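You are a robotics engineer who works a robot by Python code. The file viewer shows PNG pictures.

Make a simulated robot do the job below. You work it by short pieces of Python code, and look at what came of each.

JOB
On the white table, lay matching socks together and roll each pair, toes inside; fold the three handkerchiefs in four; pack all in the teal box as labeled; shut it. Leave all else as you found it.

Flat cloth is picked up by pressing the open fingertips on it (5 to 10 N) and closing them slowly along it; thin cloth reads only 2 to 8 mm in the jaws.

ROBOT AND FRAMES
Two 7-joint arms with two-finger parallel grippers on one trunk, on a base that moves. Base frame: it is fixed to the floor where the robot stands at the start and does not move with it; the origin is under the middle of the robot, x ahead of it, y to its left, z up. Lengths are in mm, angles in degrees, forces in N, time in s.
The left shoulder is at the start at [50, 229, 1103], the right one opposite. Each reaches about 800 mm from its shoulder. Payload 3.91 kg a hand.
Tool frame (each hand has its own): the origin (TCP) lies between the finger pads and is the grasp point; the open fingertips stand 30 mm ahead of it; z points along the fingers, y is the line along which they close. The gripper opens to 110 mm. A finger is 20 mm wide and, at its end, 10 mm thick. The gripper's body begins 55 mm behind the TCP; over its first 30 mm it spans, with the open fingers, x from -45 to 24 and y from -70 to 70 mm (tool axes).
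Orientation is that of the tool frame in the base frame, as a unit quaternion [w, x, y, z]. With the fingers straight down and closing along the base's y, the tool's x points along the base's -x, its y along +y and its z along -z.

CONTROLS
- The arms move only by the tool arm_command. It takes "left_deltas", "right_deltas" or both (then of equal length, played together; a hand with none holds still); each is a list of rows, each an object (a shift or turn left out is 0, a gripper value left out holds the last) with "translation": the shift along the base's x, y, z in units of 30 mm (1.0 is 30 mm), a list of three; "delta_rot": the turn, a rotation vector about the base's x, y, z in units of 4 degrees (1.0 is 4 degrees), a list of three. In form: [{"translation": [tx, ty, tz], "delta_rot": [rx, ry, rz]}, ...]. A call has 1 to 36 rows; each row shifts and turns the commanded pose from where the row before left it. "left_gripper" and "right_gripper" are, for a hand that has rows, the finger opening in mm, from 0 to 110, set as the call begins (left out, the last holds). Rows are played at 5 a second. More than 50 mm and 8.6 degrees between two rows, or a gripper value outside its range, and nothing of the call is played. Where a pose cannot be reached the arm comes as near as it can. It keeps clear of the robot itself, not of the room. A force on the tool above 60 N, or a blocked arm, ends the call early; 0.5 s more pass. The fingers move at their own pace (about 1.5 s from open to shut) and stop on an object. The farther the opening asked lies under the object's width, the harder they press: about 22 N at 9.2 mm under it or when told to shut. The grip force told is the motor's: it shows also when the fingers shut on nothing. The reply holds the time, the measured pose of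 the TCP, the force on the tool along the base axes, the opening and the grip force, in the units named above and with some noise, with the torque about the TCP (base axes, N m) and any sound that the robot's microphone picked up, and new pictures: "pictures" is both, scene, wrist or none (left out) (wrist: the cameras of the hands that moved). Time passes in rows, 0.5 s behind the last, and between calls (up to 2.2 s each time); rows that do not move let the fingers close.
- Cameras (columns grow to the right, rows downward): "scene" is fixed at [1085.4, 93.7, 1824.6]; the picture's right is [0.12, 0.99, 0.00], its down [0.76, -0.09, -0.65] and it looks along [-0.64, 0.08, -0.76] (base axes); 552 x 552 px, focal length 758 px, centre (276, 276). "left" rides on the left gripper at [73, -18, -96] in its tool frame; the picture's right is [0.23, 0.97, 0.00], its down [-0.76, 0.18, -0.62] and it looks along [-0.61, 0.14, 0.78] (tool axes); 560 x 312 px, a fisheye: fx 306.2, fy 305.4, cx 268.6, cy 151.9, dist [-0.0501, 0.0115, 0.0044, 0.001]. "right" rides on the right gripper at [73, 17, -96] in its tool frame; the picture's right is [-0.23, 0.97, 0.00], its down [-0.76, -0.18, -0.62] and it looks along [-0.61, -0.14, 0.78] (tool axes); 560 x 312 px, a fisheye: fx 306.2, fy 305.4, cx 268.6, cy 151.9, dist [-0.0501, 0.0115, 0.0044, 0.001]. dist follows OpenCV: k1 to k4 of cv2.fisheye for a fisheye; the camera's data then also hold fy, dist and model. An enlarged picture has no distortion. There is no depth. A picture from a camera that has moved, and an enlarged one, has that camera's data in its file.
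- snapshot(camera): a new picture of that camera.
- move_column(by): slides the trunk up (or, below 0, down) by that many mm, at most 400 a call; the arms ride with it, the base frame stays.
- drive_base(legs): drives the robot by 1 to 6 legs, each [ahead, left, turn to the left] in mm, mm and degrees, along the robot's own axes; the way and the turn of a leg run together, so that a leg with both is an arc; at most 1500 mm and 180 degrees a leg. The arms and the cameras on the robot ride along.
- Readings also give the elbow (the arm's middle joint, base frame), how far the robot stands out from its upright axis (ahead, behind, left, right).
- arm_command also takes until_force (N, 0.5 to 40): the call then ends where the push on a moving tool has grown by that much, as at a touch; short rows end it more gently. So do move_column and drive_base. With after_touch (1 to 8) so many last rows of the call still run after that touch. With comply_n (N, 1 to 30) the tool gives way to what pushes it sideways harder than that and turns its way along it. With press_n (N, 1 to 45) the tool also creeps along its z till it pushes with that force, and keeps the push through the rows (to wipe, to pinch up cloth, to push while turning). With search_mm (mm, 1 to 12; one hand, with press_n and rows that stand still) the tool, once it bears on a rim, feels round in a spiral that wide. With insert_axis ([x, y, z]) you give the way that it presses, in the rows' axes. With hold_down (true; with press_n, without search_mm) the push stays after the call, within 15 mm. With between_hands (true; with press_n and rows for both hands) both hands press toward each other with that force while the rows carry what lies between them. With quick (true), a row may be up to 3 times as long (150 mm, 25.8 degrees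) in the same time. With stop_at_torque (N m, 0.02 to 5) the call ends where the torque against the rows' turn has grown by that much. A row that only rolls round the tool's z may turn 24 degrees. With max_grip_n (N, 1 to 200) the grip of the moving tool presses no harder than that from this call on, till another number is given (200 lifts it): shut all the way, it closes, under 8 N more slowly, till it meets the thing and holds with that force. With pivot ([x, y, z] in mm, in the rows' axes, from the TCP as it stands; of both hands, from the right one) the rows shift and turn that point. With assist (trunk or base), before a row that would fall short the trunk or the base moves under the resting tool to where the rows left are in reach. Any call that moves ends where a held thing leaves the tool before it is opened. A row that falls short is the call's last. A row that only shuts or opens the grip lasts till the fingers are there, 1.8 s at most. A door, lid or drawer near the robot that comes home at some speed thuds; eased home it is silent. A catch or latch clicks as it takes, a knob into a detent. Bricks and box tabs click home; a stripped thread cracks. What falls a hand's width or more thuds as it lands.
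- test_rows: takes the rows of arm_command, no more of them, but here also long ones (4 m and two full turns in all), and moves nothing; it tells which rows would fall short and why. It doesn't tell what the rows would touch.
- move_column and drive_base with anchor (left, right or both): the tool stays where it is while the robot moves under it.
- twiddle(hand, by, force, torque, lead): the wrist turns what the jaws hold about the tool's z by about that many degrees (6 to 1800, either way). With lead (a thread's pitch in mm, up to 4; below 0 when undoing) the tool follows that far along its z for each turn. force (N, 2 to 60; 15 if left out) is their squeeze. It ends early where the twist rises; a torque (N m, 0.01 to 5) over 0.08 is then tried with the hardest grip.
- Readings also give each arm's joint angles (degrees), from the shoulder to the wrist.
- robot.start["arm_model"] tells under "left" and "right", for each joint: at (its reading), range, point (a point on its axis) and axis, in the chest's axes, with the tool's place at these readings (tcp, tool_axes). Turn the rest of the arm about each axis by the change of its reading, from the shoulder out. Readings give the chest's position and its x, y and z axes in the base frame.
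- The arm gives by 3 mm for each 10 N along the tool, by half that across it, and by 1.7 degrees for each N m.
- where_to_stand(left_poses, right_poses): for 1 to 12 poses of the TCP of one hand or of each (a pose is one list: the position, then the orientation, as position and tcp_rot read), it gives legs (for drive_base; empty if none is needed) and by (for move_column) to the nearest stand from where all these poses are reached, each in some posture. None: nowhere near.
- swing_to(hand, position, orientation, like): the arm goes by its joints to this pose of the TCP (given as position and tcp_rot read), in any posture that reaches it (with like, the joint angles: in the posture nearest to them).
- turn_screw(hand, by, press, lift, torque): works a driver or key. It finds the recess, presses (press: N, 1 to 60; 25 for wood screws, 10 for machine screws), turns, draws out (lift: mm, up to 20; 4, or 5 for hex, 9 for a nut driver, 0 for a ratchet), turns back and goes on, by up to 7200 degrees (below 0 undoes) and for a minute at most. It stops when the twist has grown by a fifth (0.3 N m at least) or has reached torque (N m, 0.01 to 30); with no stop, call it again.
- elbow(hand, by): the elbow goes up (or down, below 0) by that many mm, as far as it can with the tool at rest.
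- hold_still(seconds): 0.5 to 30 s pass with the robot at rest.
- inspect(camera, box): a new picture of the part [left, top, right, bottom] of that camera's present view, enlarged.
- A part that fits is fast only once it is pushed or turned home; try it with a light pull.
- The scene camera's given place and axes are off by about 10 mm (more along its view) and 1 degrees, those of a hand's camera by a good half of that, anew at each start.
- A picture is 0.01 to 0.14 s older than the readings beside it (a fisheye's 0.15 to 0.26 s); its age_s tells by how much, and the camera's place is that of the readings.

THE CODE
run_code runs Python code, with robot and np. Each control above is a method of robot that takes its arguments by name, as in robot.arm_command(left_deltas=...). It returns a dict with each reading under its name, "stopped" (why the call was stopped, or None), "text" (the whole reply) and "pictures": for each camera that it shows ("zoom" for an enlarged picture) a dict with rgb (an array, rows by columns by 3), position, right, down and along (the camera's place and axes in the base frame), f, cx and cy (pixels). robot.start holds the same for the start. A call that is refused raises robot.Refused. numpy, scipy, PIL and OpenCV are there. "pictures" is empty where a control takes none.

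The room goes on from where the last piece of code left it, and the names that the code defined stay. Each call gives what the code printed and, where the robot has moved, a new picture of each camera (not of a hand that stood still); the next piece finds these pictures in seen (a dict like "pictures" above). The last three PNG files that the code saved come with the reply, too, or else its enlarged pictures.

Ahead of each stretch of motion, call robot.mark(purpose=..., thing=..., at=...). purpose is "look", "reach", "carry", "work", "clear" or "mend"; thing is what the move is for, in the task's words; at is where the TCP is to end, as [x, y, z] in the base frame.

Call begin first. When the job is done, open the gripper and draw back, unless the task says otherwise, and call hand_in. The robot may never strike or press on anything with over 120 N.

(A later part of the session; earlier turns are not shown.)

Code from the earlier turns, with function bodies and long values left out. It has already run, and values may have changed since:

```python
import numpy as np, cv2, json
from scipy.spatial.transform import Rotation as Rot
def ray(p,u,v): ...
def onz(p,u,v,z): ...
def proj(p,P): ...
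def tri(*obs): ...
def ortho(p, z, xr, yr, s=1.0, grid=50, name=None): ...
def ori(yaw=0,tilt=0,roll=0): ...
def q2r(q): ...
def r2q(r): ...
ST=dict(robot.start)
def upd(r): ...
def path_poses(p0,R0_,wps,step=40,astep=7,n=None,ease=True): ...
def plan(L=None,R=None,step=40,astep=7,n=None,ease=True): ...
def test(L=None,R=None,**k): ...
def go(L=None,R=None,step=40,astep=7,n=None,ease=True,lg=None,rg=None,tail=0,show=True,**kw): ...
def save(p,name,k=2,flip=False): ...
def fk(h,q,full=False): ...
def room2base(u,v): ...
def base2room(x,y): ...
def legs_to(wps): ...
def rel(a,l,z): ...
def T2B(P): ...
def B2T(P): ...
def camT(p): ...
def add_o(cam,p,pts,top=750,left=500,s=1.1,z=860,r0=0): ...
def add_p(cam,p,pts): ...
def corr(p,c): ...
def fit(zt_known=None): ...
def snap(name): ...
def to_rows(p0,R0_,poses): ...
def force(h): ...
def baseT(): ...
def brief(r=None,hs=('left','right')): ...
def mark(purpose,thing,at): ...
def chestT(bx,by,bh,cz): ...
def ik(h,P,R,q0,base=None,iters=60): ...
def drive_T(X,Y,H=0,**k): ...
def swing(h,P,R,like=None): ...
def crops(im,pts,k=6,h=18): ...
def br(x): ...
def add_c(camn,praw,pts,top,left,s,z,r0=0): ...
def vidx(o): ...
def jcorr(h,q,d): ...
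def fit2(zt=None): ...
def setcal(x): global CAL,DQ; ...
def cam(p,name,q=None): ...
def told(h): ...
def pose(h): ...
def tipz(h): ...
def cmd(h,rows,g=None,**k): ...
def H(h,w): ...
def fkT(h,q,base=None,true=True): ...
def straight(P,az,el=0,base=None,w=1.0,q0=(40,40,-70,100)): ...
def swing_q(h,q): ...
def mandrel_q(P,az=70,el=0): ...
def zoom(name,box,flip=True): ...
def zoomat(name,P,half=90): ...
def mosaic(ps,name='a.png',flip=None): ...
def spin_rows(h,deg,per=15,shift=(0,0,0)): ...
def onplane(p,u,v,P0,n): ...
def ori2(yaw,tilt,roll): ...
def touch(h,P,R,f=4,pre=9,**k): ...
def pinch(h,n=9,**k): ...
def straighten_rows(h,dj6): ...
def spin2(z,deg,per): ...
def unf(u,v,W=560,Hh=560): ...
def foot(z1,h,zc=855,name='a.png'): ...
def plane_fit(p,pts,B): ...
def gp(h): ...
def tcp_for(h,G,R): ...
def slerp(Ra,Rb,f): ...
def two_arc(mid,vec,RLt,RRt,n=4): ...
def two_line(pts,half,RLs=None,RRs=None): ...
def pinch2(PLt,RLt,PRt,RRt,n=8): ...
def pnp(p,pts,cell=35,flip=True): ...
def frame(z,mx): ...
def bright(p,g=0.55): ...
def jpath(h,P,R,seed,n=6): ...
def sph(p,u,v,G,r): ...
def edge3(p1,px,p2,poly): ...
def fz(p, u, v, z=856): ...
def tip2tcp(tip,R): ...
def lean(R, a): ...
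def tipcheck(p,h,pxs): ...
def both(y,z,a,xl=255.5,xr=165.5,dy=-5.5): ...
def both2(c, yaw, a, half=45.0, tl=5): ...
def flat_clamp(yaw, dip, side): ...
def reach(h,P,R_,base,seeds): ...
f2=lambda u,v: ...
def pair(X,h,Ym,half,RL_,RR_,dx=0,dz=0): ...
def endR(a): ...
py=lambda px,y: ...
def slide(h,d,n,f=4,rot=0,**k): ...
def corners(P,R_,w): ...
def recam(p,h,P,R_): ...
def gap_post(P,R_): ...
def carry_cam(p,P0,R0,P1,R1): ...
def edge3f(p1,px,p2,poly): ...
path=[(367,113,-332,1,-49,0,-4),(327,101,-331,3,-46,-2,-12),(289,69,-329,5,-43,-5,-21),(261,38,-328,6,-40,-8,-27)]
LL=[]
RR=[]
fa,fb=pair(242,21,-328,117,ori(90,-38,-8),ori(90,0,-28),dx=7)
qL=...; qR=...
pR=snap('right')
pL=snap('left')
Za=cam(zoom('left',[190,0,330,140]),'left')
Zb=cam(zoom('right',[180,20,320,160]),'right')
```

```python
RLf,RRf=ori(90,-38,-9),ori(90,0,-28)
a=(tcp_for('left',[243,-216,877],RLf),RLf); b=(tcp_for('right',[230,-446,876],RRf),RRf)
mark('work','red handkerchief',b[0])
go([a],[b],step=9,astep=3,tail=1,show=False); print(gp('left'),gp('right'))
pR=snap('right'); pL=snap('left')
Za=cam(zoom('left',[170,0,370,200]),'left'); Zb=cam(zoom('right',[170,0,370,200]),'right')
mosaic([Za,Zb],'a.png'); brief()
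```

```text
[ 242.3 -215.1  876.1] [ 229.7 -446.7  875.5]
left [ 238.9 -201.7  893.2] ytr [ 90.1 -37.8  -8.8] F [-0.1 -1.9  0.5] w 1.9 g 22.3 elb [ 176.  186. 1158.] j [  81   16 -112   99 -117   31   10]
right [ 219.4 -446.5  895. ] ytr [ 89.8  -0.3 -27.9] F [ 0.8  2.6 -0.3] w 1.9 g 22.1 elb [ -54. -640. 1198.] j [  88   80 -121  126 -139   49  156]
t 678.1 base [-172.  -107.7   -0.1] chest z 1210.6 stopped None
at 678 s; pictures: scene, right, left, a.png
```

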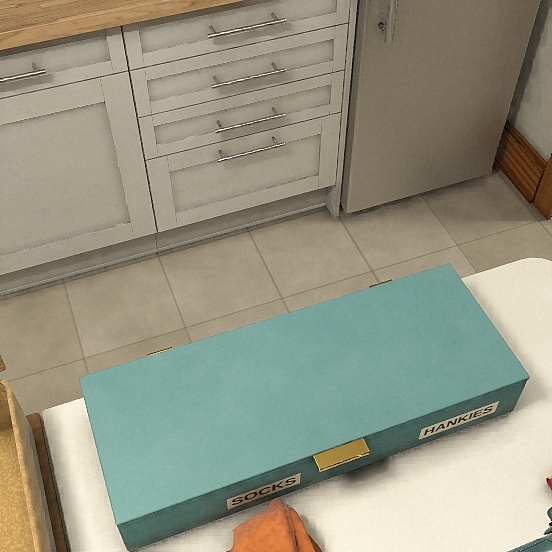

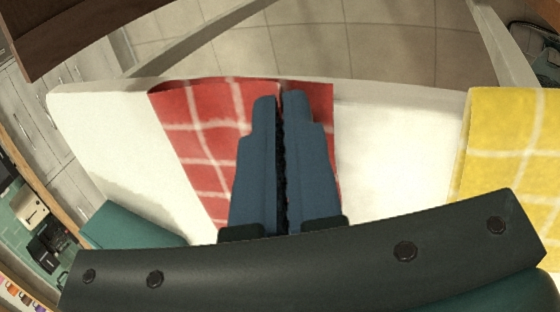

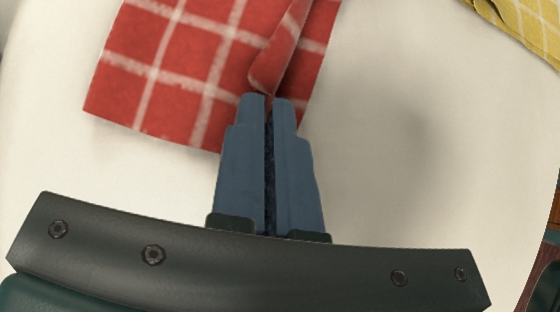

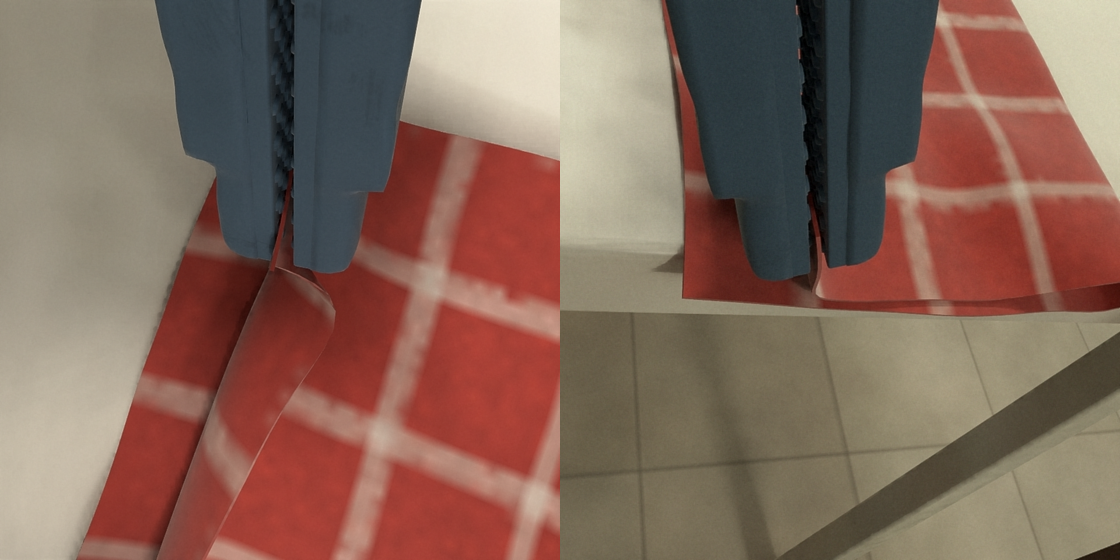

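```python
mark('clear','red handkerchief',pose('right')[0])
upd(robot.arm_command(left_deltas=[{}]*3,right_deltas=[{}]*3,left_gripper=36,right_gripper=20)); brief()
Za=cam(zoom('left',[170,0,370,200]),'left'); Zb=cam(zoom('right',[170,0,370,200]),'right')
mosaic([Za,Zb],'a.png')
```

```text
left [ 239.5 -201.1  893.6] ytr [ 90.  -37.4  -9.1] F [ 0.2  0.8 -0.3] w 35.7 g 0.0 elb [ 176.  185. 1159.] j [  82   16 -112   99 -117   32   10]
right [ 219.9 -447.8  896. ] ytr [ 89.8  -0.2 -28. ] F [ 0.5 -0.3  0.2] w 19.7 g 0.0 elb [ -55. -641. 1198.] j [  88   80 -121  126 -139   49  156]
t 679.5 base [-172.  -107.7   -0.1] chest z 1210.6 stopped None
at 680 s; pictures: scene, right, left, a.png
```

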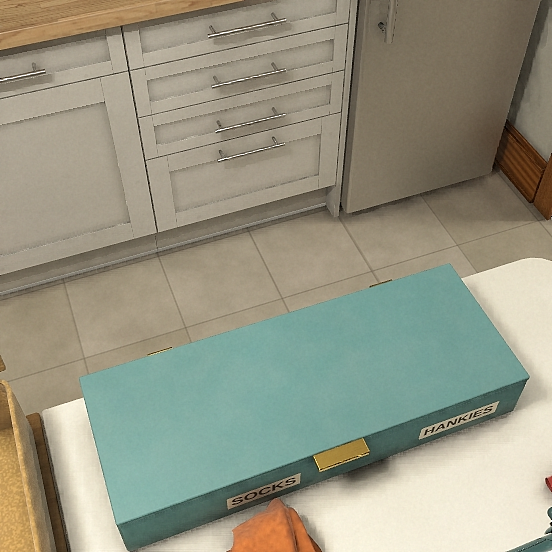

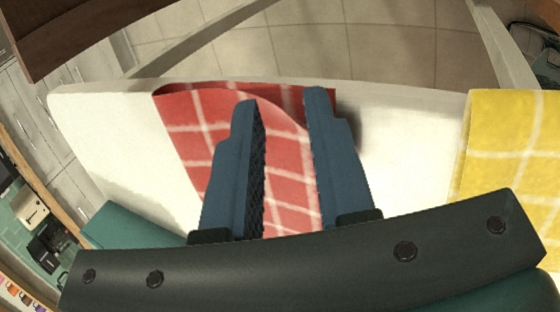

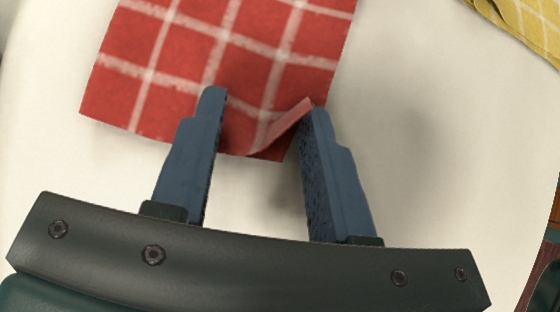

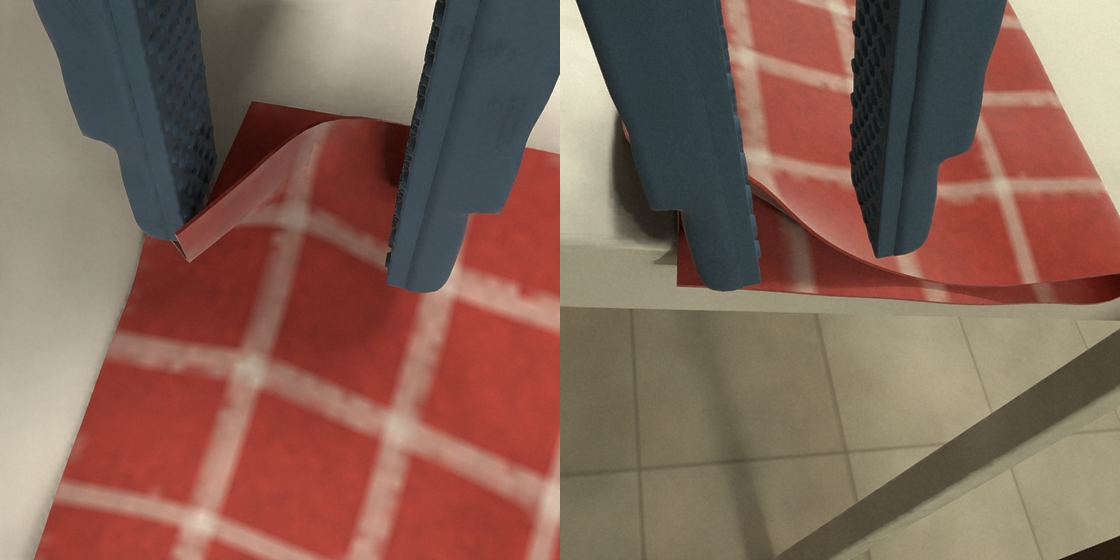

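```python
PL,RL=pose('left'); PR,RR_=pose('right')
Lw=[(PL+[-22,4,3],RL),(PL+[-32,10,30],RL),(tip2tcp([245,-240,945],ori(90,-12,0)),ori(90,-12,0))]
Rw=[(PR+[-20,-5,4],RR_),(PR+[-26,-12,32],ori(90,0,-22)),(tip2tcp([225,-470,965],ori(80,8,-8)),ori(80,8,-8))]
r=test(L=Lw,R=Rw,step=16,astep=5)
if 'every row' in r['text']:
    mark('clear','red handkerchief',Rw[-1][0])
    go(Lw,Rw,step=16,astep=5)
    pR=snap('right'); pL=snap('left')
    save(pR,'a.png',flip=True); save(pL,'b.png',flip=True)
```

```text
11 rows: every row is in reach
left [ 243.8 -234.4  974.1] ytr [ 90.2 -12.4   0.3] F [0.1 0.8 0.2] w 35.7 g 0.1 elb [ 185.   90. 1232.] j [  95   -2 -105   82  -81   64   -9]
right [ 217.3 -471.3  994.1] ytr [80.1  8.3 -7.8] F [ 0.4 -0.3 -0.1] w 19.7 g 0.0 elb [ -70. -645. 1215.] j [ 100   84 -107  118  -91   71  134]
t 682.2 base [-172.  -107.7   -0.1] chest z 1211.0 stopped None
at 682 s; pictures: scene, right, left, a.png, b.png
```

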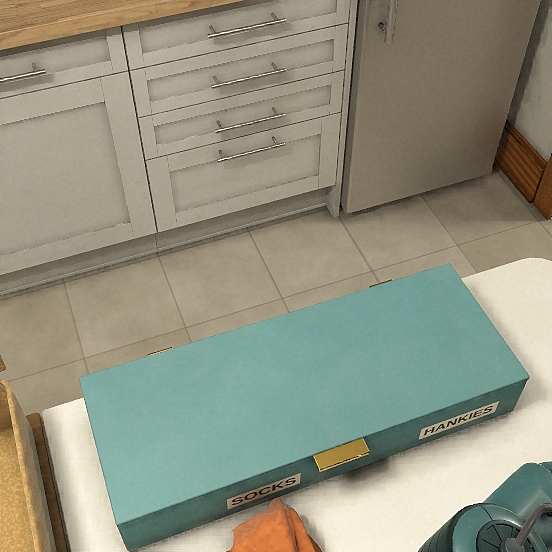

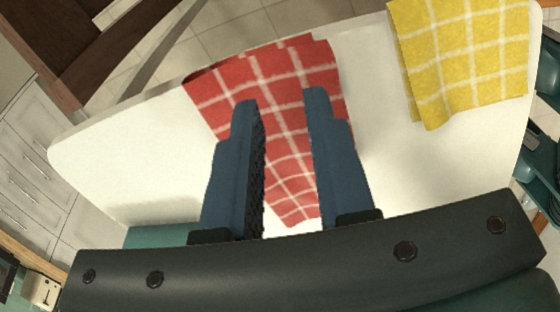

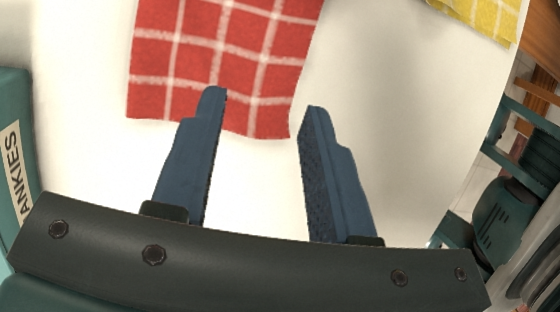

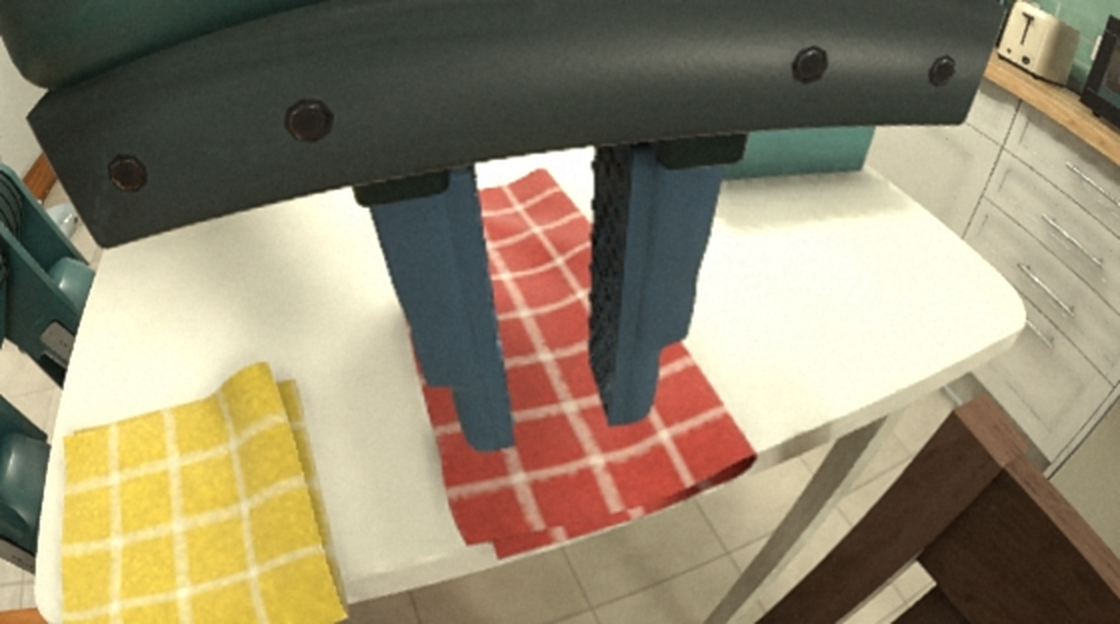

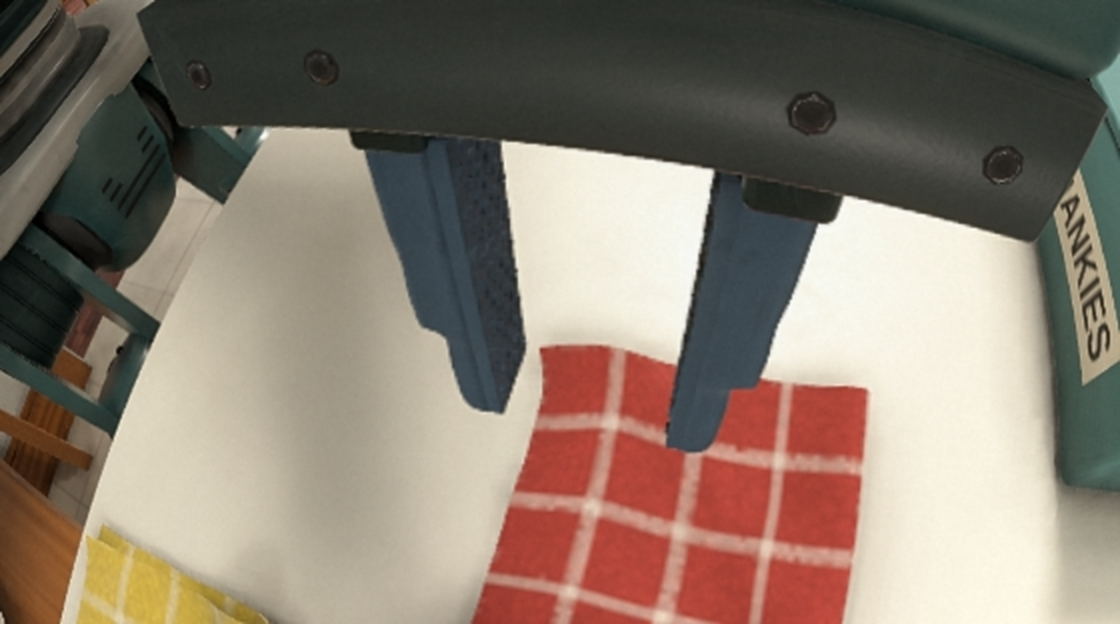

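```python
Za=cam(zoom('right',[260,0,380,120]),'right'); Zb=cam(zoom('right',[165,0,285,120]),'right')
mosaic([Za,Zb],'a.png')
for u,z in [((466,545),859),((500,559),856),((492,542),859),((440,470),859),((754,458),860),((545,170),860),((485,190),858),((620,522),857)]: print('R',u,fz(pR,*u,z=z).round())
for u,z in [((541,349),858),((620,347),858),((866,389),860),((843,620),860),((475,620),858),((535,430),858)]: print('L',u,fz(pL,*u,z=z).round())
print('edge',[fz(pR,*u,z=853).round() for u in [(350,580),(440,558),(800,435)]])
```

```text
R (466, 545) [ 203. -442.  859.]
R (500, 559) [ 214. -451.  856.]
R (492, 542) [ 213. -444.  859.]
R (440, 470) [ 204. -404.  859.]
R (754, 458) [ 338. -448.  860.]
R (545, 170) [ 347. -168.  860.]
R (485, 190) [ 294. -183.  858.]
R (620, 522) [ 266. -452.  857.]
L (541, 349) [ 208. -195.  858.]
L (620, 347) [ 239. -188.  858.]
L (866, 389) [ 342. -188.  860.]
L (843, 620) [ 344. -281.  860.]
L (475, 620) [ 210. -306.  858.]
L (535, 430) [ 214. -229.  858.]
edge [array([ 153., -441.,  853.]), array([ 192., -441.,  853.]), array([ 376., -443.,  853.])]
at 682 s; pictures: a.png
```

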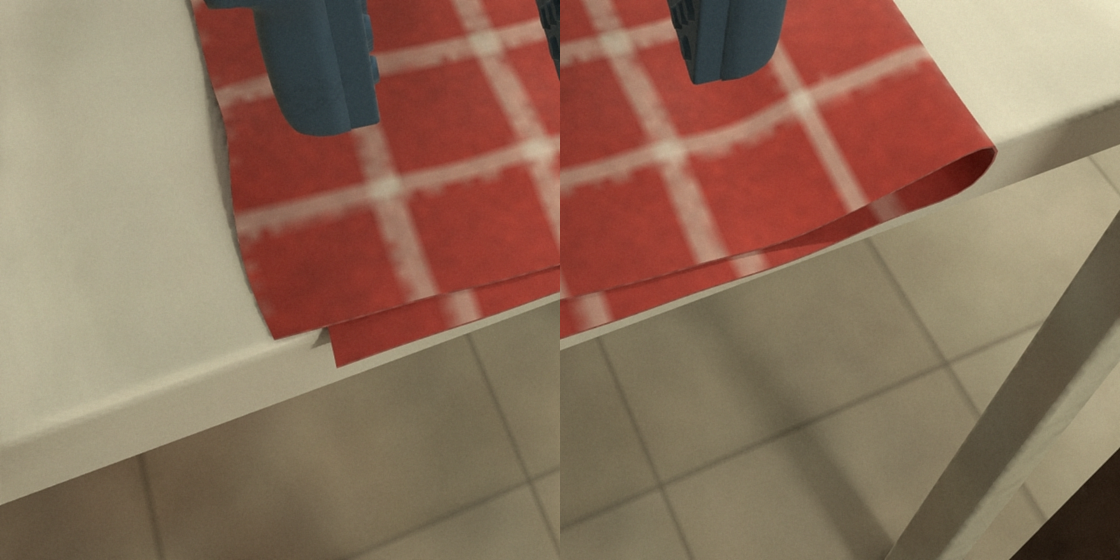

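```python
Rv=ori(90,0,0)
Rw=[(tip2tcp([262,-410,915],Rv),Rv),(tip2tcp([273,-398,864],Rv),Rv)]
Lp=(np.array([270,-20,1080.]),ori(35,15,0))
r=test(L=[Lp],R=Rw,step=22,astep=6)
qL=np.array(ST['left_joint angles']); print(ik('left',*Lp,qL))
print({k:v for k,v in ST.items() if 'stand' in k or 'chest' in k})
m=robot.start['arm_model']['left']; print(m.keys() if hasattr(m,'keys') else m)
p,T,pts,axs=fk('left',qL,True); c,Rc_=chestT(*baseT(),ST['chest position'][2]); print((Rc_.apply(pts)+c).round(), (Rc_.apply(p)+c).round())
```

```text
14 rows: every row is in reach
(array([ 113.2,   25.2, -106.8,  107.4,  -85.5,   84. ,  -65.5]), np.float64(0.0021213069113720454), array([ 146.2,  235.1, 1319.6]))
{'stands out': [480.0, 300.0, 300.0, 600.0], 'chest position': [1208.7, 563.9, 1211.0], 'chest axes': [[-0.9712, -0.2383, 0.0], [0.2383, -0.9712, -0.0001], [0.0, 0.0, 1.0]]}
dict_keys(['at', 'range', 'point', 'axis', 'slides', 'tcp', 'tool_axes'])
[[-122.   57. 1211.]
 [-122.  121. 1211.]
 [ -29.  118. 1219.]
 [ 187.   90. 1232.]
 [ 218.    0. 1210.]
 [ 243. -196. 1159.]
 [ 243. -207. 1106.]] [ 243. -235.  973.]
at 682 s; pictures: scene
```

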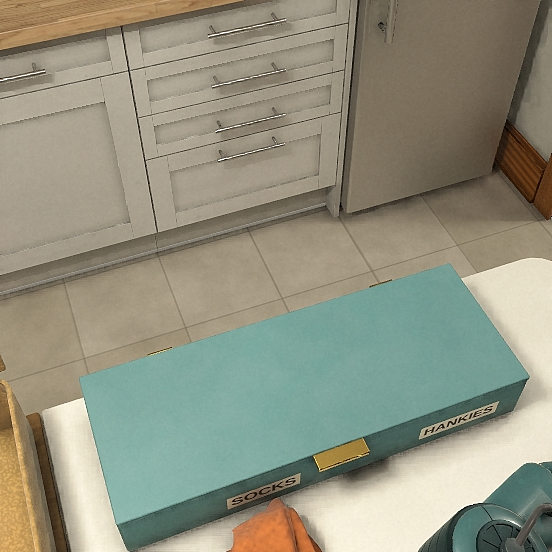

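```python
Lp=(np.array([255,20,1080.]),ori(15,35,0))
r=test(L=[Lp],R=Rw,step=24,astep=7)
if 'every row' in r['text']:
    mark('reach','red handkerchief',Rw[-1][0])
    go([Lp],Rw,step=24,astep=7,rg=66,lg=92)
    cmd('right',[{}]*5,press_n=5); brief(hs=('right',))
    save(snap('right'),'a.png',flip=True)
```

```text
16 rows: every row is in reach
left [ 252.6   18.7 1078.2] ytr [14.8 35.1 -0.3] F [-0.7  1.6 -0.2] w 91.8 g 0.1 elb [ 109.  260. 1360.] j [ 125   30 -121  129 -108   75  -66]
right [ 273.6 -397.9  893.9] ytr [90.   0.1  0.2] F [-0.1 -0.2  0.1] w 66.1 g 0.0 elb [  69. -583. 1202.] j [  90   55 -113  101  -94   66  136]
t 685.9 base [-172.  -107.7   -0.1] chest z 1211.0 stopped None
right [ 274.4 -398.2  884.6] ytr [90.   0.1  0.2] F [0.  0.  0.3] w 66.1 g 0.1 elb [  70. -581. 1198.] j [  88   55 -114  100  -95   65  136]
t 687.2 base [-172.  -107.7   -0.1] chest z 1211.0 stopped None
at 687 s; pictures: scene, right, left, a.png
```

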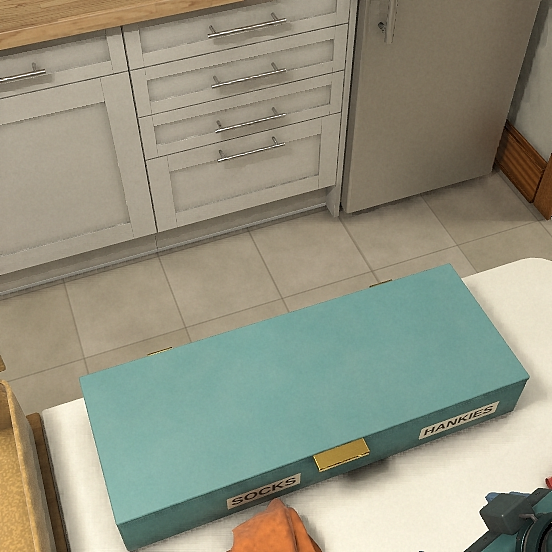

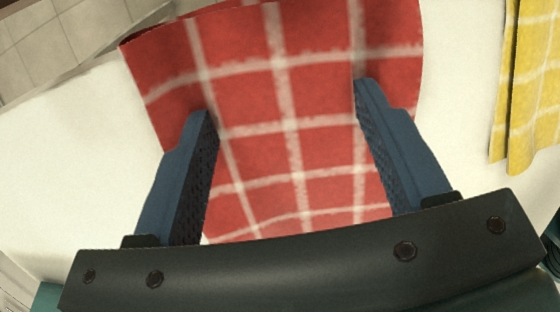

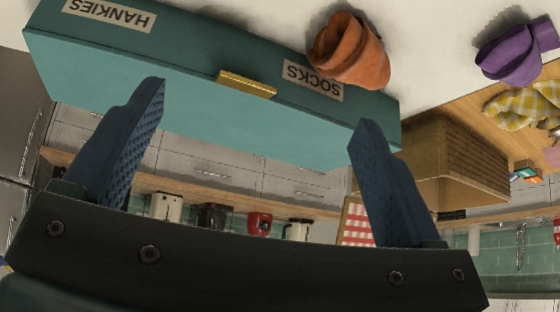

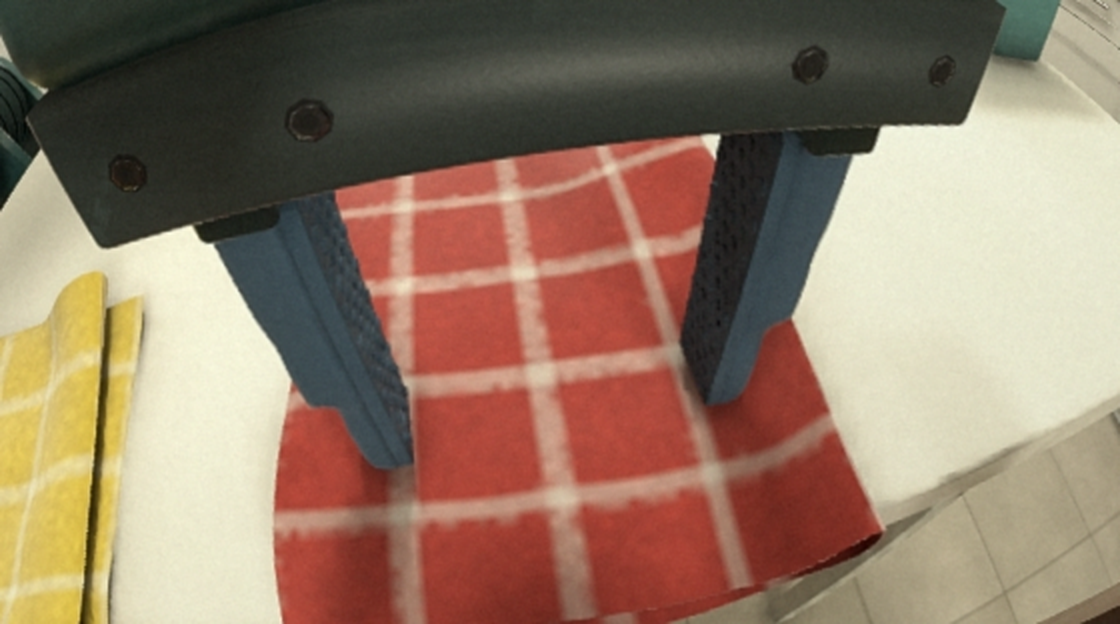

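```python
mark('work','red handkerchief',pose('right')[0]+[0,-23,0])
cmd('right',[{}]*3,press_n=5); brief(hs=('right',))
if force('right')[2]>2.5:
    slide('right',[0,-23,0],6,f=5)
    pR=snap('right'); save(pR,'a.png',flip=True)
```

```text
right [ 274.6 -398.2  883.1] ytr [90.   0.1  0.2] F [-0.3 -0.9  6.8] w 66.1 g 0.3 elb [  71. -580. 1197.] j [  88   54 -114  100  -95   65  136]
t 688.0 base [-172.  -107.7   -0.1] chest z 1211.2 stopped None
right [ 274.  -419.4  883.1] ytr [89.8  0.4  0.1] F [0.  1.8 5.8] w 66.1 g 0.1 elb [  60. -589. 1197.] j [  88   57 -113   99  -94   65  132]
t 689.6 base [-172.  -107.7   -0.1] chest z 1211.0 stopped None
at 690 s; pictures: scene, right, a.png
```

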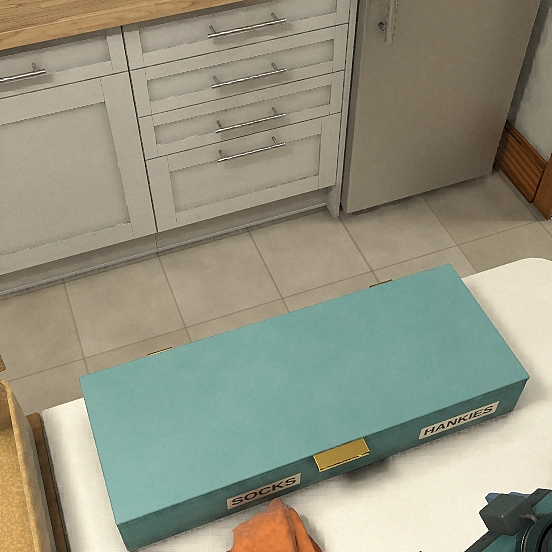

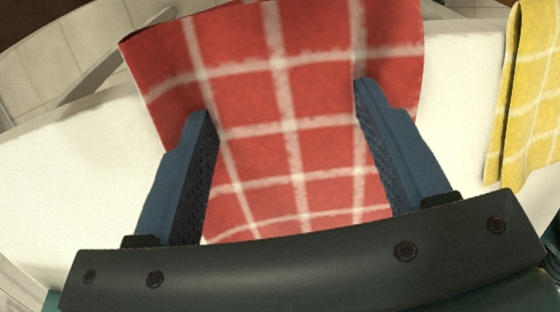

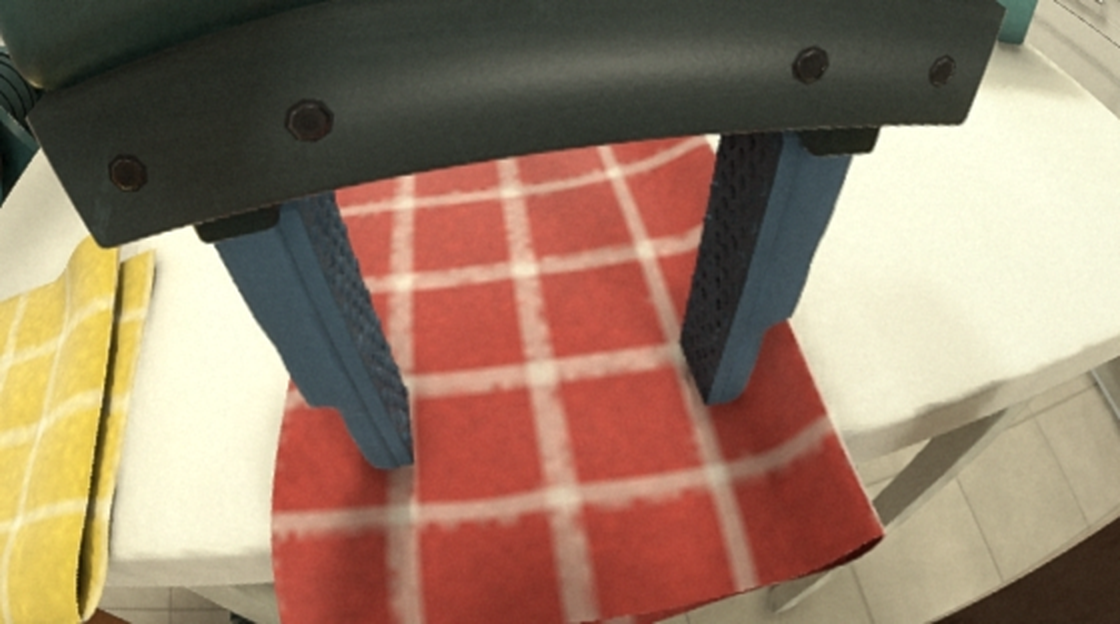

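```python
Xm=268
over=[(-444,890,62),(-422,932,40),(-383,958,18),(-340,963,0),(-297,948,-14),(-266,918,-23),(-250,893,-27),(-235,882,-34),(-230,873,-38)]
seq=[(-495,868,75),(-446,856,75)]+over
for q0 in ([40,59,-69,52,156,-91,-34],[40,59,-69,52,-24,91,146],list(ST['right_joint angles'])):
    q=np.array(q0,float); print('---')
    for y,z,a in seq:
        R=endR(a); q,e,el=ik('right',tip2tcp([Xm,y,z],R),R,q,iters=150); print((y,z,a),np.round(q).astype(int),round(e,1),el.round(),gap_post(tip2tcp([Xm,y,z],R),R))
```

```text
---
(-495, 868, 75) [  51   45  -73   16  153 -111  -39] 0.2 [  62. -543. 1069.] 63.9
(-446, 856, 75) [ 44  52 -69  40 154 -95 -34] 0.0 [  27. -569. 1069.] 63.9
(-444, 890, 62) [ 51  65 -74  64 147 -80 -23] 0.0 [  -3. -609. 1120.] 64.1
(-422, 932, 40) [ 66  72 -79  89 124 -70   4] 0.3 [ -18. -626. 1168.] 69.3
(-383, 958, 18) [ 77  67 -82 104  99 -77  35] 0.3 [  16. -614. 1183.] 112.4
(-340, 963, 0) [ 83  53 -87 108  86 -89  55] 0.0 [  78. -573. 1189.] 161.8
(-297, 948, -14) [ 85  38 -93 105  79 -98  67] 0.0 [ 133. -511. 1187.] 204.4
(-266, 918, -23) [  83   26  -98   98   76 -102   73] 0.1 [ 162. -456. 1175.] 230.8
(-250, 893, -27) [  81   20 -101   93   74 -103   75] 0.0 [ 171. -425. 1161.] 243.5
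(-235, 882, -34) [  81   12 -105   86   73 -106   76] 0.0 [ 180. -384. 1156.] 267.4
(-230, 873, -38) [  80    8 -107   82   73 -107   76] 0.0 [ 181. -363. 1150.] 277.6
---
(-495, 868, 75) [ 51  45 -71  16 -29 111 141] 0.2 [  61. -543. 1068.] 63.9
(-446, 856, 75) [ 44  52 -67  40 -27  96 146] 0.0 [  26. -569. 1067.] 63.9
(-444, 890, 62) [ 48  64 -69  64 -35  81 158] 0.0 [  -5. -608. 1115.] 64.1
(-422, 932, 40) [ 109   67 -136   89  -35   59  172] 0.1 [   7. -618. 1240.] 69.3
(-383, 958, 18) [ 142   45 -147  110  -42   41  172] 284.9 [  31. -547. 1380.] 112.4
(-340, 963, 0) [ 151    5 -147  123   -7   26  172] 367.4 [  44. -353. 1473.] 161.8
(-297, 948, -14) [ 149  -23 -147  119   14   30  172] 355.0 [  37. -206. 1443.] 204.4
(-266, 918, -23) [ 150  -23 -147  112   16   33  172] 356.4 [  31. -206. 1447.] 230.8
(-250, 893, -27) [ 150  -23 -147  108   17   33  172] 371.5 [  33. -206. 1446.] 243.5
(-235, 882, -34) [ 153  -23 -147  106   16   35  172] 394.2 [  21. -206. 1453.] 267.4
(-230, 873, -38) [ 154  -23 -147  104   15   35  172] 412.4 [  16. -206. 1457.] 277.6
---
(-495, 868, 75) [ 55  45 -99  16  -5 110 137] 0.2 [  67. -543. 1077.] 63.9
(-446, 856, 75) [ 56  53 -99  40  -6  93 139] 0.0 [  45. -571. 1095.] 63.9
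(-444, 890, 62) [  69   65 -103   64  -18   77  150] 0.0 [  15. -609. 1153.] 64.1
(-422, 932, 40) [ 109   67 -136   89  -35   59  172] 0.1 [   7. -618. 1240.] 69.3
(-383, 958, 18) [ 142   45 -147  110  -42   41  172] 284.9 [  31. -547. 1380.] 112.4
(-340, 963, 0) [ 151    5 -147  123   -7   26  172] 367.4 [  44. -353. 1473.] 161.8
(-297, 948, -14) [ 149  -23 -147  119   14   30  172] 355.0 [  37. -206. 1443.] 204.4
(-266, 918, -23) [ 150  -23 -147  112   16   33  172] 356.4 [  31. -206. 1447.] 230.8
(-250, 893, -27) [ 150  -23 -147  108   17   33  172] 371.5 [  33. -206. 1446.] 243.5
(-235, 882, -34) [ 153  -23 -147  106   16   35  172] 394.2 [  21. -206. 1453.] 267.4
(-230, 873, -38) [ 154  -23 -147  104   15   35  172] 412.4 [  16. -206. 1457.] 277.6
at 690 s; pictures: none, as the robot has not moved
```

```python
def fkT(h,q):
    p,T,pts,axs=fk(h,q,True); c,Rc_=chestT(*baseT(),ST['chest position'][2])
    return Rc_.apply(p)+c, Rc_*Rot.from_matrix(T), Rc_.apply(pts)+c
HB=np.array([(x,y,30) for x in (-10,10) for y in (-45,45)]+[(x,y,z) for x in (-45,24) for y in (-70,70) for z in (-55,-85)]+[(x,y,z) for x in (50,98) for y in (-10,45) for z in (-75,-125)],float)
def simswing(h,q0,q1):
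    for f in np.linspace(0,1,11):
        P,R,pts=fkT(h,(1-f)*np.array(q0)+f*np.array(q1)); Q=P+R.apply(HB)
        print(round(f,1),P.round(),'low',Q[np.argmin(Q[:,2])].round(),'maxX',Q[:,0].max().round(),'gap',gap_post(P,R))
Rl_=ori(75,5,8); Pl_=tip2tcp([255,-430,950],Rl_)
q0,e,_=ik('right',Pl_,Rl_,ST['right_joint angles']); print(q0.round(),e)
Rt=endR(50); Pt=tip2tcp([255,-468,955],Rt)
q1,e,_=ik('right',Pt,Rt,[60,70,-76,75,140,-78,-15]); print(q1.round(),e)
simswing('right',q0,q1)
```

```text
[  98.   65. -109.  100.  -79.   80.  138.] 0.34353415858764275
[ 62.  76. -76.  79. 137. -79.  -9.] 0.02586312651088855
0.0 [ 258. -434.  980.] low [ 295. -451.  943.] maxX 346.0 gap 109.3
0.1 [ 279. -366. 1002.] low [ 320. -365.  965.] maxX 358.0 gap 124.7
0.2 [ 322. -333. 1048.] low [ 300. -448. 1006.] maxX 386.0 gap 155.0
0.3 [ 378. -347. 1092.] low [ 290. -410. 1017.] maxX 433.0 gap 160.7
0.4 [ 429. -402. 1110.] low [ 366. -463. 1023.] maxX 482.0 gap 152.2
0.5 [ 457. -474. 1091.] low [ 369. -505. 1009.] maxX 501.0 gap 133.5
0.6 [ 451. -537. 1043.] low [ 343. -541.  984.] maxX 485.0 gap 103.7
0.7 [ 415. -568.  986.] low [ 425. -607.  949.] maxX 450.0 gap 68.9
0.8 [ 360. -561.  944.] low [ 358. -594.  901.] maxX 391.0 gap 63.3
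0.9 [ 303. -527.  939.] low [ 295. -550.  889.] maxX 343.0 gap 58.3
1.0 [ 255. -491.  974.] low [ 265. -497.  921.] maxX 300.0 gap 82.9
at 690 s; pictures: none, as the robot has not moved
```

```python
def gap2(P,R):
    Q=P+R.apply(HB); d=np.maximum(0,np.maximum(np.array([378,-860,0])-Q,Q-np.array([432,-497,928]))); return min(gap_post(P,R),float(np.linalg.norm(d,axis=1).min()))
for tip,a in (((245,-450,1000),40),((245,-450,985),30),((250,-460,1010),50)):
    Rt=endR(a); Pt=tip2tcp(tip,Rt)
    q1,e,_=ik('right',Pt,Rt,[70,72,-79,90,120,-72,5]); 
    g=[];lo=[]
    for f in np.linspace(0,1,21):
        P,R,pts=fkT('right',(1-f)*q0+f*q1); g.append(gap2(P,R)); lo.append((P+R.apply(HB))[:,2].min())
    print(tip,a,q1.round(),round(e,1),'gap',round(min(g)),'lowest',round(min(lo)))
```

```text
(245, -450, 1000) 40 [ 72.  80. -77.  93. 126. -78.   7.] 0.0 gap 44 lowest 943
(245, -450, 985) 30 [ 75.  79. -79.  98. 116. -78.  15.] 0.1 gap 50 lowest 943
(250, -460, 1010) 50 [ 69.  79. -76.  85. 137. -81.  -2.] 0.2 gap 26 lowest 940
at 690 s; pictures: none, as the robot has not moved
```

```python
for st,tip,a in (((255,-410,960),(235,-425,985),25),((250,-400,975),(230,-430,1000),25),((255,-410,960),(240,-405,985),15)):
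    Rl_=ori(75,5,8); Pl_=tip2tcp(st,Rl_); q0,e,_=ik('right',Pl_,Rl_,ST['right_joint angles'])
    Rt=endR(a); Pt=tip2tcp(tip,Rt)
    q1,e,_=ik('right',Pt,Rt,[75,72,-79,98,110,-76,20]); 
    g=[];lo=[];mx=[]
    for f in np.linspace(0,1,21):
        P,R,pts=fkT('right',(1-f)*q0+f*q1); g.append(gap2(P,R)); Q=P+R.apply(HB); lo.append(Q[:,2].min()); mx.append(Q[:,1].max())
    print(st,tip,a,q1.round(),round(e,1),'gap',round(min(g)),'lowest',round(min(lo)),'maxY',round(max(mx)))
```

```text
(255, -410, 960) (235, -425, 985) 25 [ 76.  78. -79. 105. 109. -77.  24.] 0.0 gap 62 lowest 953 maxY -244
(250, -400, 975) (230, -430, 1000) 25 [ 77.  79. -78. 106. 110. -80.  24.] 0.0 gap 77 lowest 968 maxY -237
(255, -410, 960) (240, -405, 985) 15 [ 80.  72. -81. 110.  99. -82.  36.] 0.0 gap 79 lowest 953 maxY -228
at 690 s; pictures: none, as the robot has not moved
```

```python
P,R=pose('right')
Rl_=ori(78,4,6); Pl_=tip2tcp((252,-405,972),Rl_)
Rt=endR(25); Pt=tip2tcp((235,-430,1000),Rt)
Rp=endR(70); Pp=tip2tcp((266,-484,877),Rp)
mark('reach','red handkerchief',Pp)
go(R=[(P+[0,0,25],R),(Pl_,Rl_)],step=28,show=False)
pR1=snap('right')
swing('right',Pt,Rt,like=[77,79,-78,106,110,-80,24]); brief(hs=('right',))
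pR2=snap('right')
save(pR1,'a.png',flip=True); save(pR2,'b.png',flip=True)
test(R=[(tip2tcp((255,-476,935),endR(52)),endR(52)),(Pp,Rp),(tip2tcp((268,-446,856),endR(75)),endR(75))]);
```

```text
right [ 240.5 -445.1 1029.7] ytr [-1.1  1.1 25.4] F [ 1.2 -0.5 -0.4] w 66.1 g 0.1 elb [ -43. -638. 1196.] j [ 74  78 -75 105 110 -80  24]
t 696.1 base [-172.  -107.7   -0.1] chest z 1212.9 stopped None
10 rows: every row is in reach
at 696 s; pictures: scene, right, a.png, b.png
```

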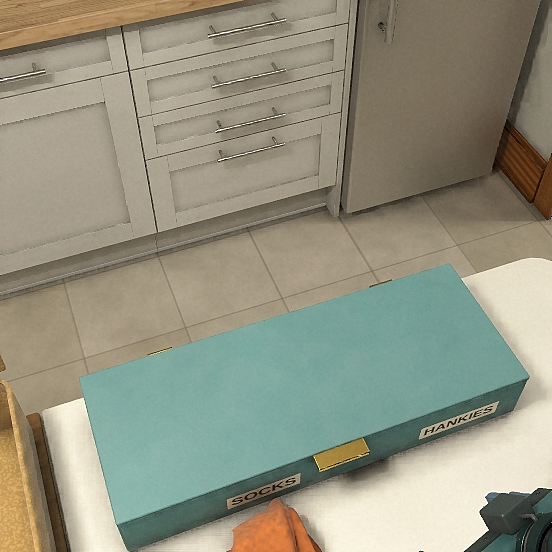

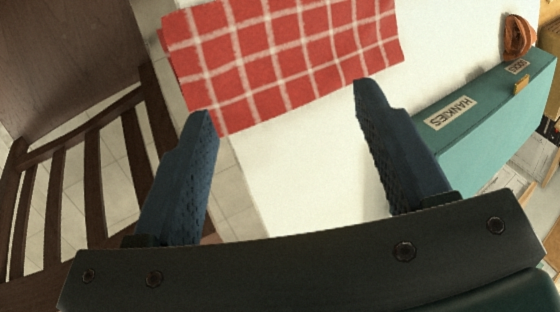

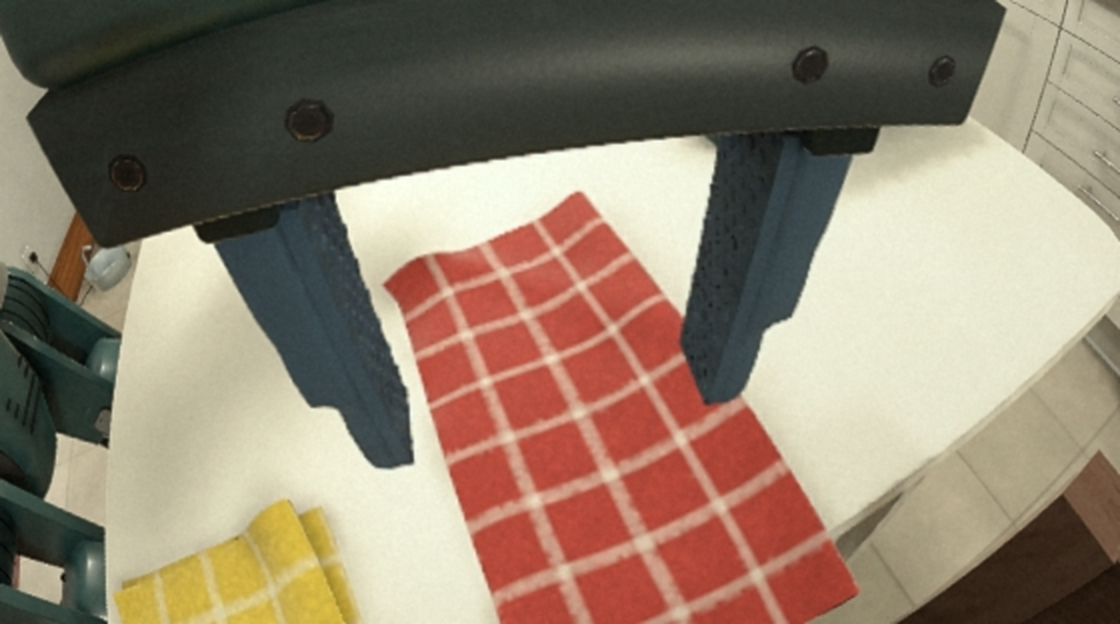

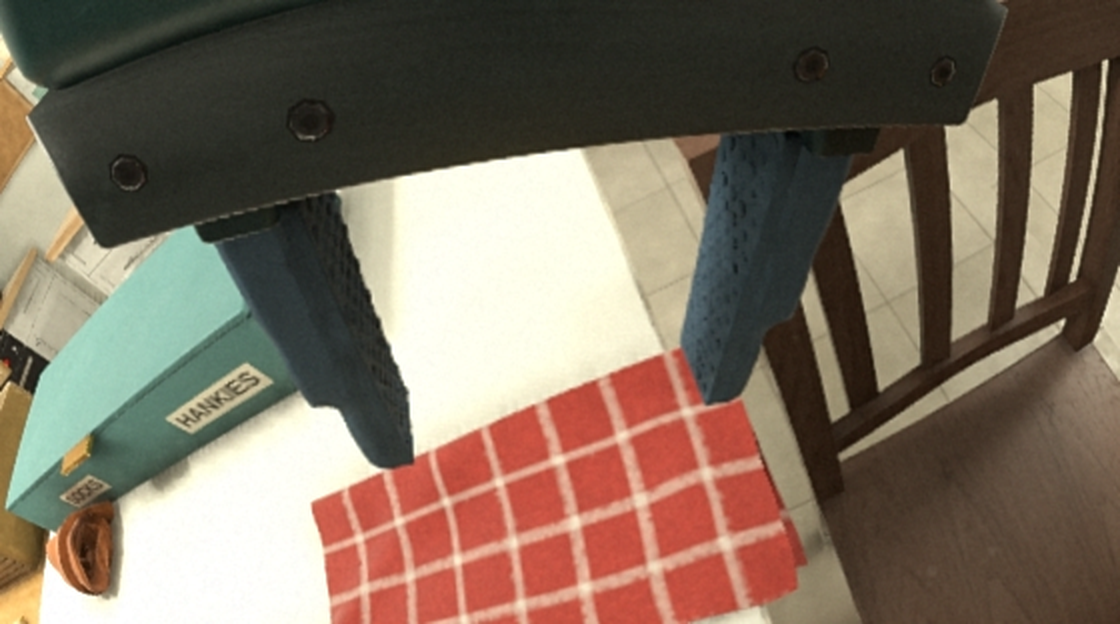

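```python
print(tri((pR1,*f2(580,192)),(pR2,*f2(312,503))))
for u,z in [((580,192),860),((385,287),858),((858,594),858),((495,620),858)]: print('R1',u,fz(pR1,*u,z=z).round())
for u,z in [((312,503),860),((798,588),856),((806,563),853),((684,349),860),((760,450),857)]: print('R2',u,fz(pR2,*u,z=z).round())
print('edge',[fz(pR2,*u,z=853).round() for u in [(660,335),(765,612),(600,190)]],[fz(pR1,*u,z=853).round() for u in [(835,532),(960,438)]])
go(R=[(tip2tcp((255,-476,935),endR(52)),endR(52)),(Pp,Rp)],step=26,astep=7,rg=60,tail=1)
pR=snap('right'); save(pR,'a.png',flip=True)
```

```text
(array([ 340.6, -201.4,  864.8]), [1.2, 1.2])
R1 (580, 192) [ 344. -194.  860.]
R1 (385, 287) [ 210. -208.  858.]
R1 (858, 594) [ 334. -474.  858.]
R1 (495, 620) [ 205. -413.  858.]
R2 (312, 503) [ 343. -198.  860.]
R2 (798, 588) [ 200. -462.  856.]
R2 (806, 563) [ 209. -469.  853.]
R2 (684, 349) [ 333. -456.  860.]
R2 (760, 450) [ 267. -470.  857.]
edge [array([ 352., -447.,  853.]), array([ 196., -445.,  853.]), array([ 480., -449.,  853.])] [array([ 343., -445.,  853.]), array([ 427., -445.,  853.])]
right [ 263.9 -513.5  883.7] ytr [ 0.4  0.3 68.9] F [ 2.2 -1.  -2.2] w 60.3 g 0.1 elb [  19. -586. 1090.] j [ 48  56 -70  42 150 -97 -33]
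t 698.4 base [-172.  -107.7   -0.1] chest z 1211.0 stopped None
at 698 s; pictures: scene, right, a.png
```

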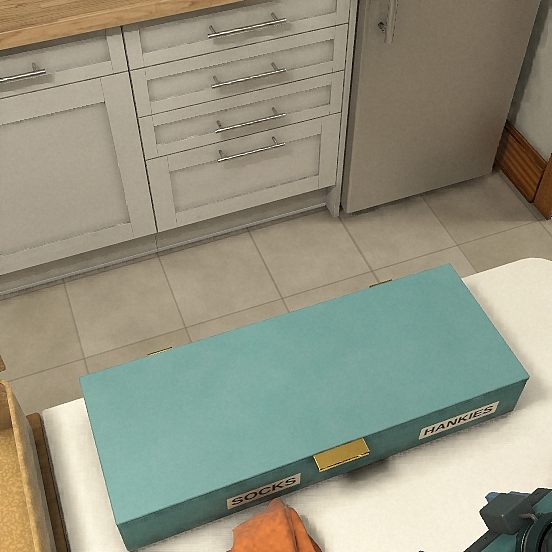

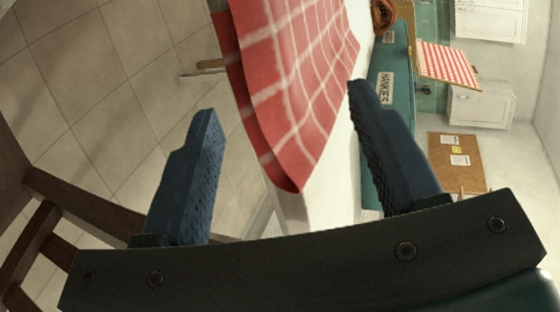

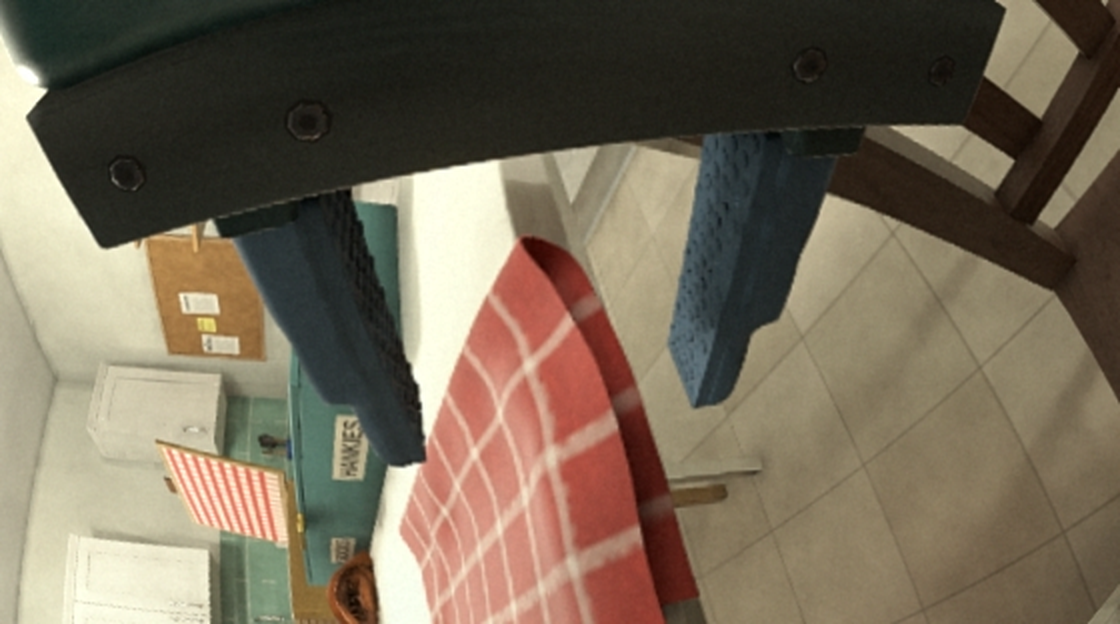

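```python
print(tri((pR,*f2(698,597)),(pR2,*f2(806,563))), tri((pR,*f2(524,237)),(pR1,*f2(858,594))))
Rc=endR(75); Pc=tip2tcp((269,-447,855),Rc)
mark('reach','red handkerchief',Pc)
go(R=[(tip2tcp((268,-470,860),endR(74)),endR(74)),(Pc,Rc)],step=12,astep=3,tail=1)
Za=snap('right')
cmd('right',[{}]*5,g=0); brief(hs=('right',))
Zb=snap('right'); save(Za,'a.png',flip=True); save(Zb,'b.png',flip=True)
```

```text
(array([ 213.7, -469.2,  838.7]), [1.9, 1.9]) (array([ 332.4, -475.9,  865.1]), [2.2, 2.2])
right [ 268.8 -475.9  861.9] ytr [-0.2 -0.1 75. ] F [ 2.6 -1.1 -2.4] w 60.3 g 0.0 elb [  24. -564. 1056.] j [ 40  50 -58  39 146 -98 -32]
t 700.0 base [-172.  -107.7   -0.1] chest z 1211.4 stopped None
right [ 268.6 -475.5  863. ] ytr [-0.1  0.  75.3] F [ 2.4 -0.4  0.2] w 2.3 g 22.0 elb [  24. -564. 1056.] j [ 40  50 -58  39 146 -98 -32]
t 702.0 base [-172.  -107.7   -0.1] chest z 1211.4 stopped None
at 702 s; pictures: scene, right, a.png, b.png
```

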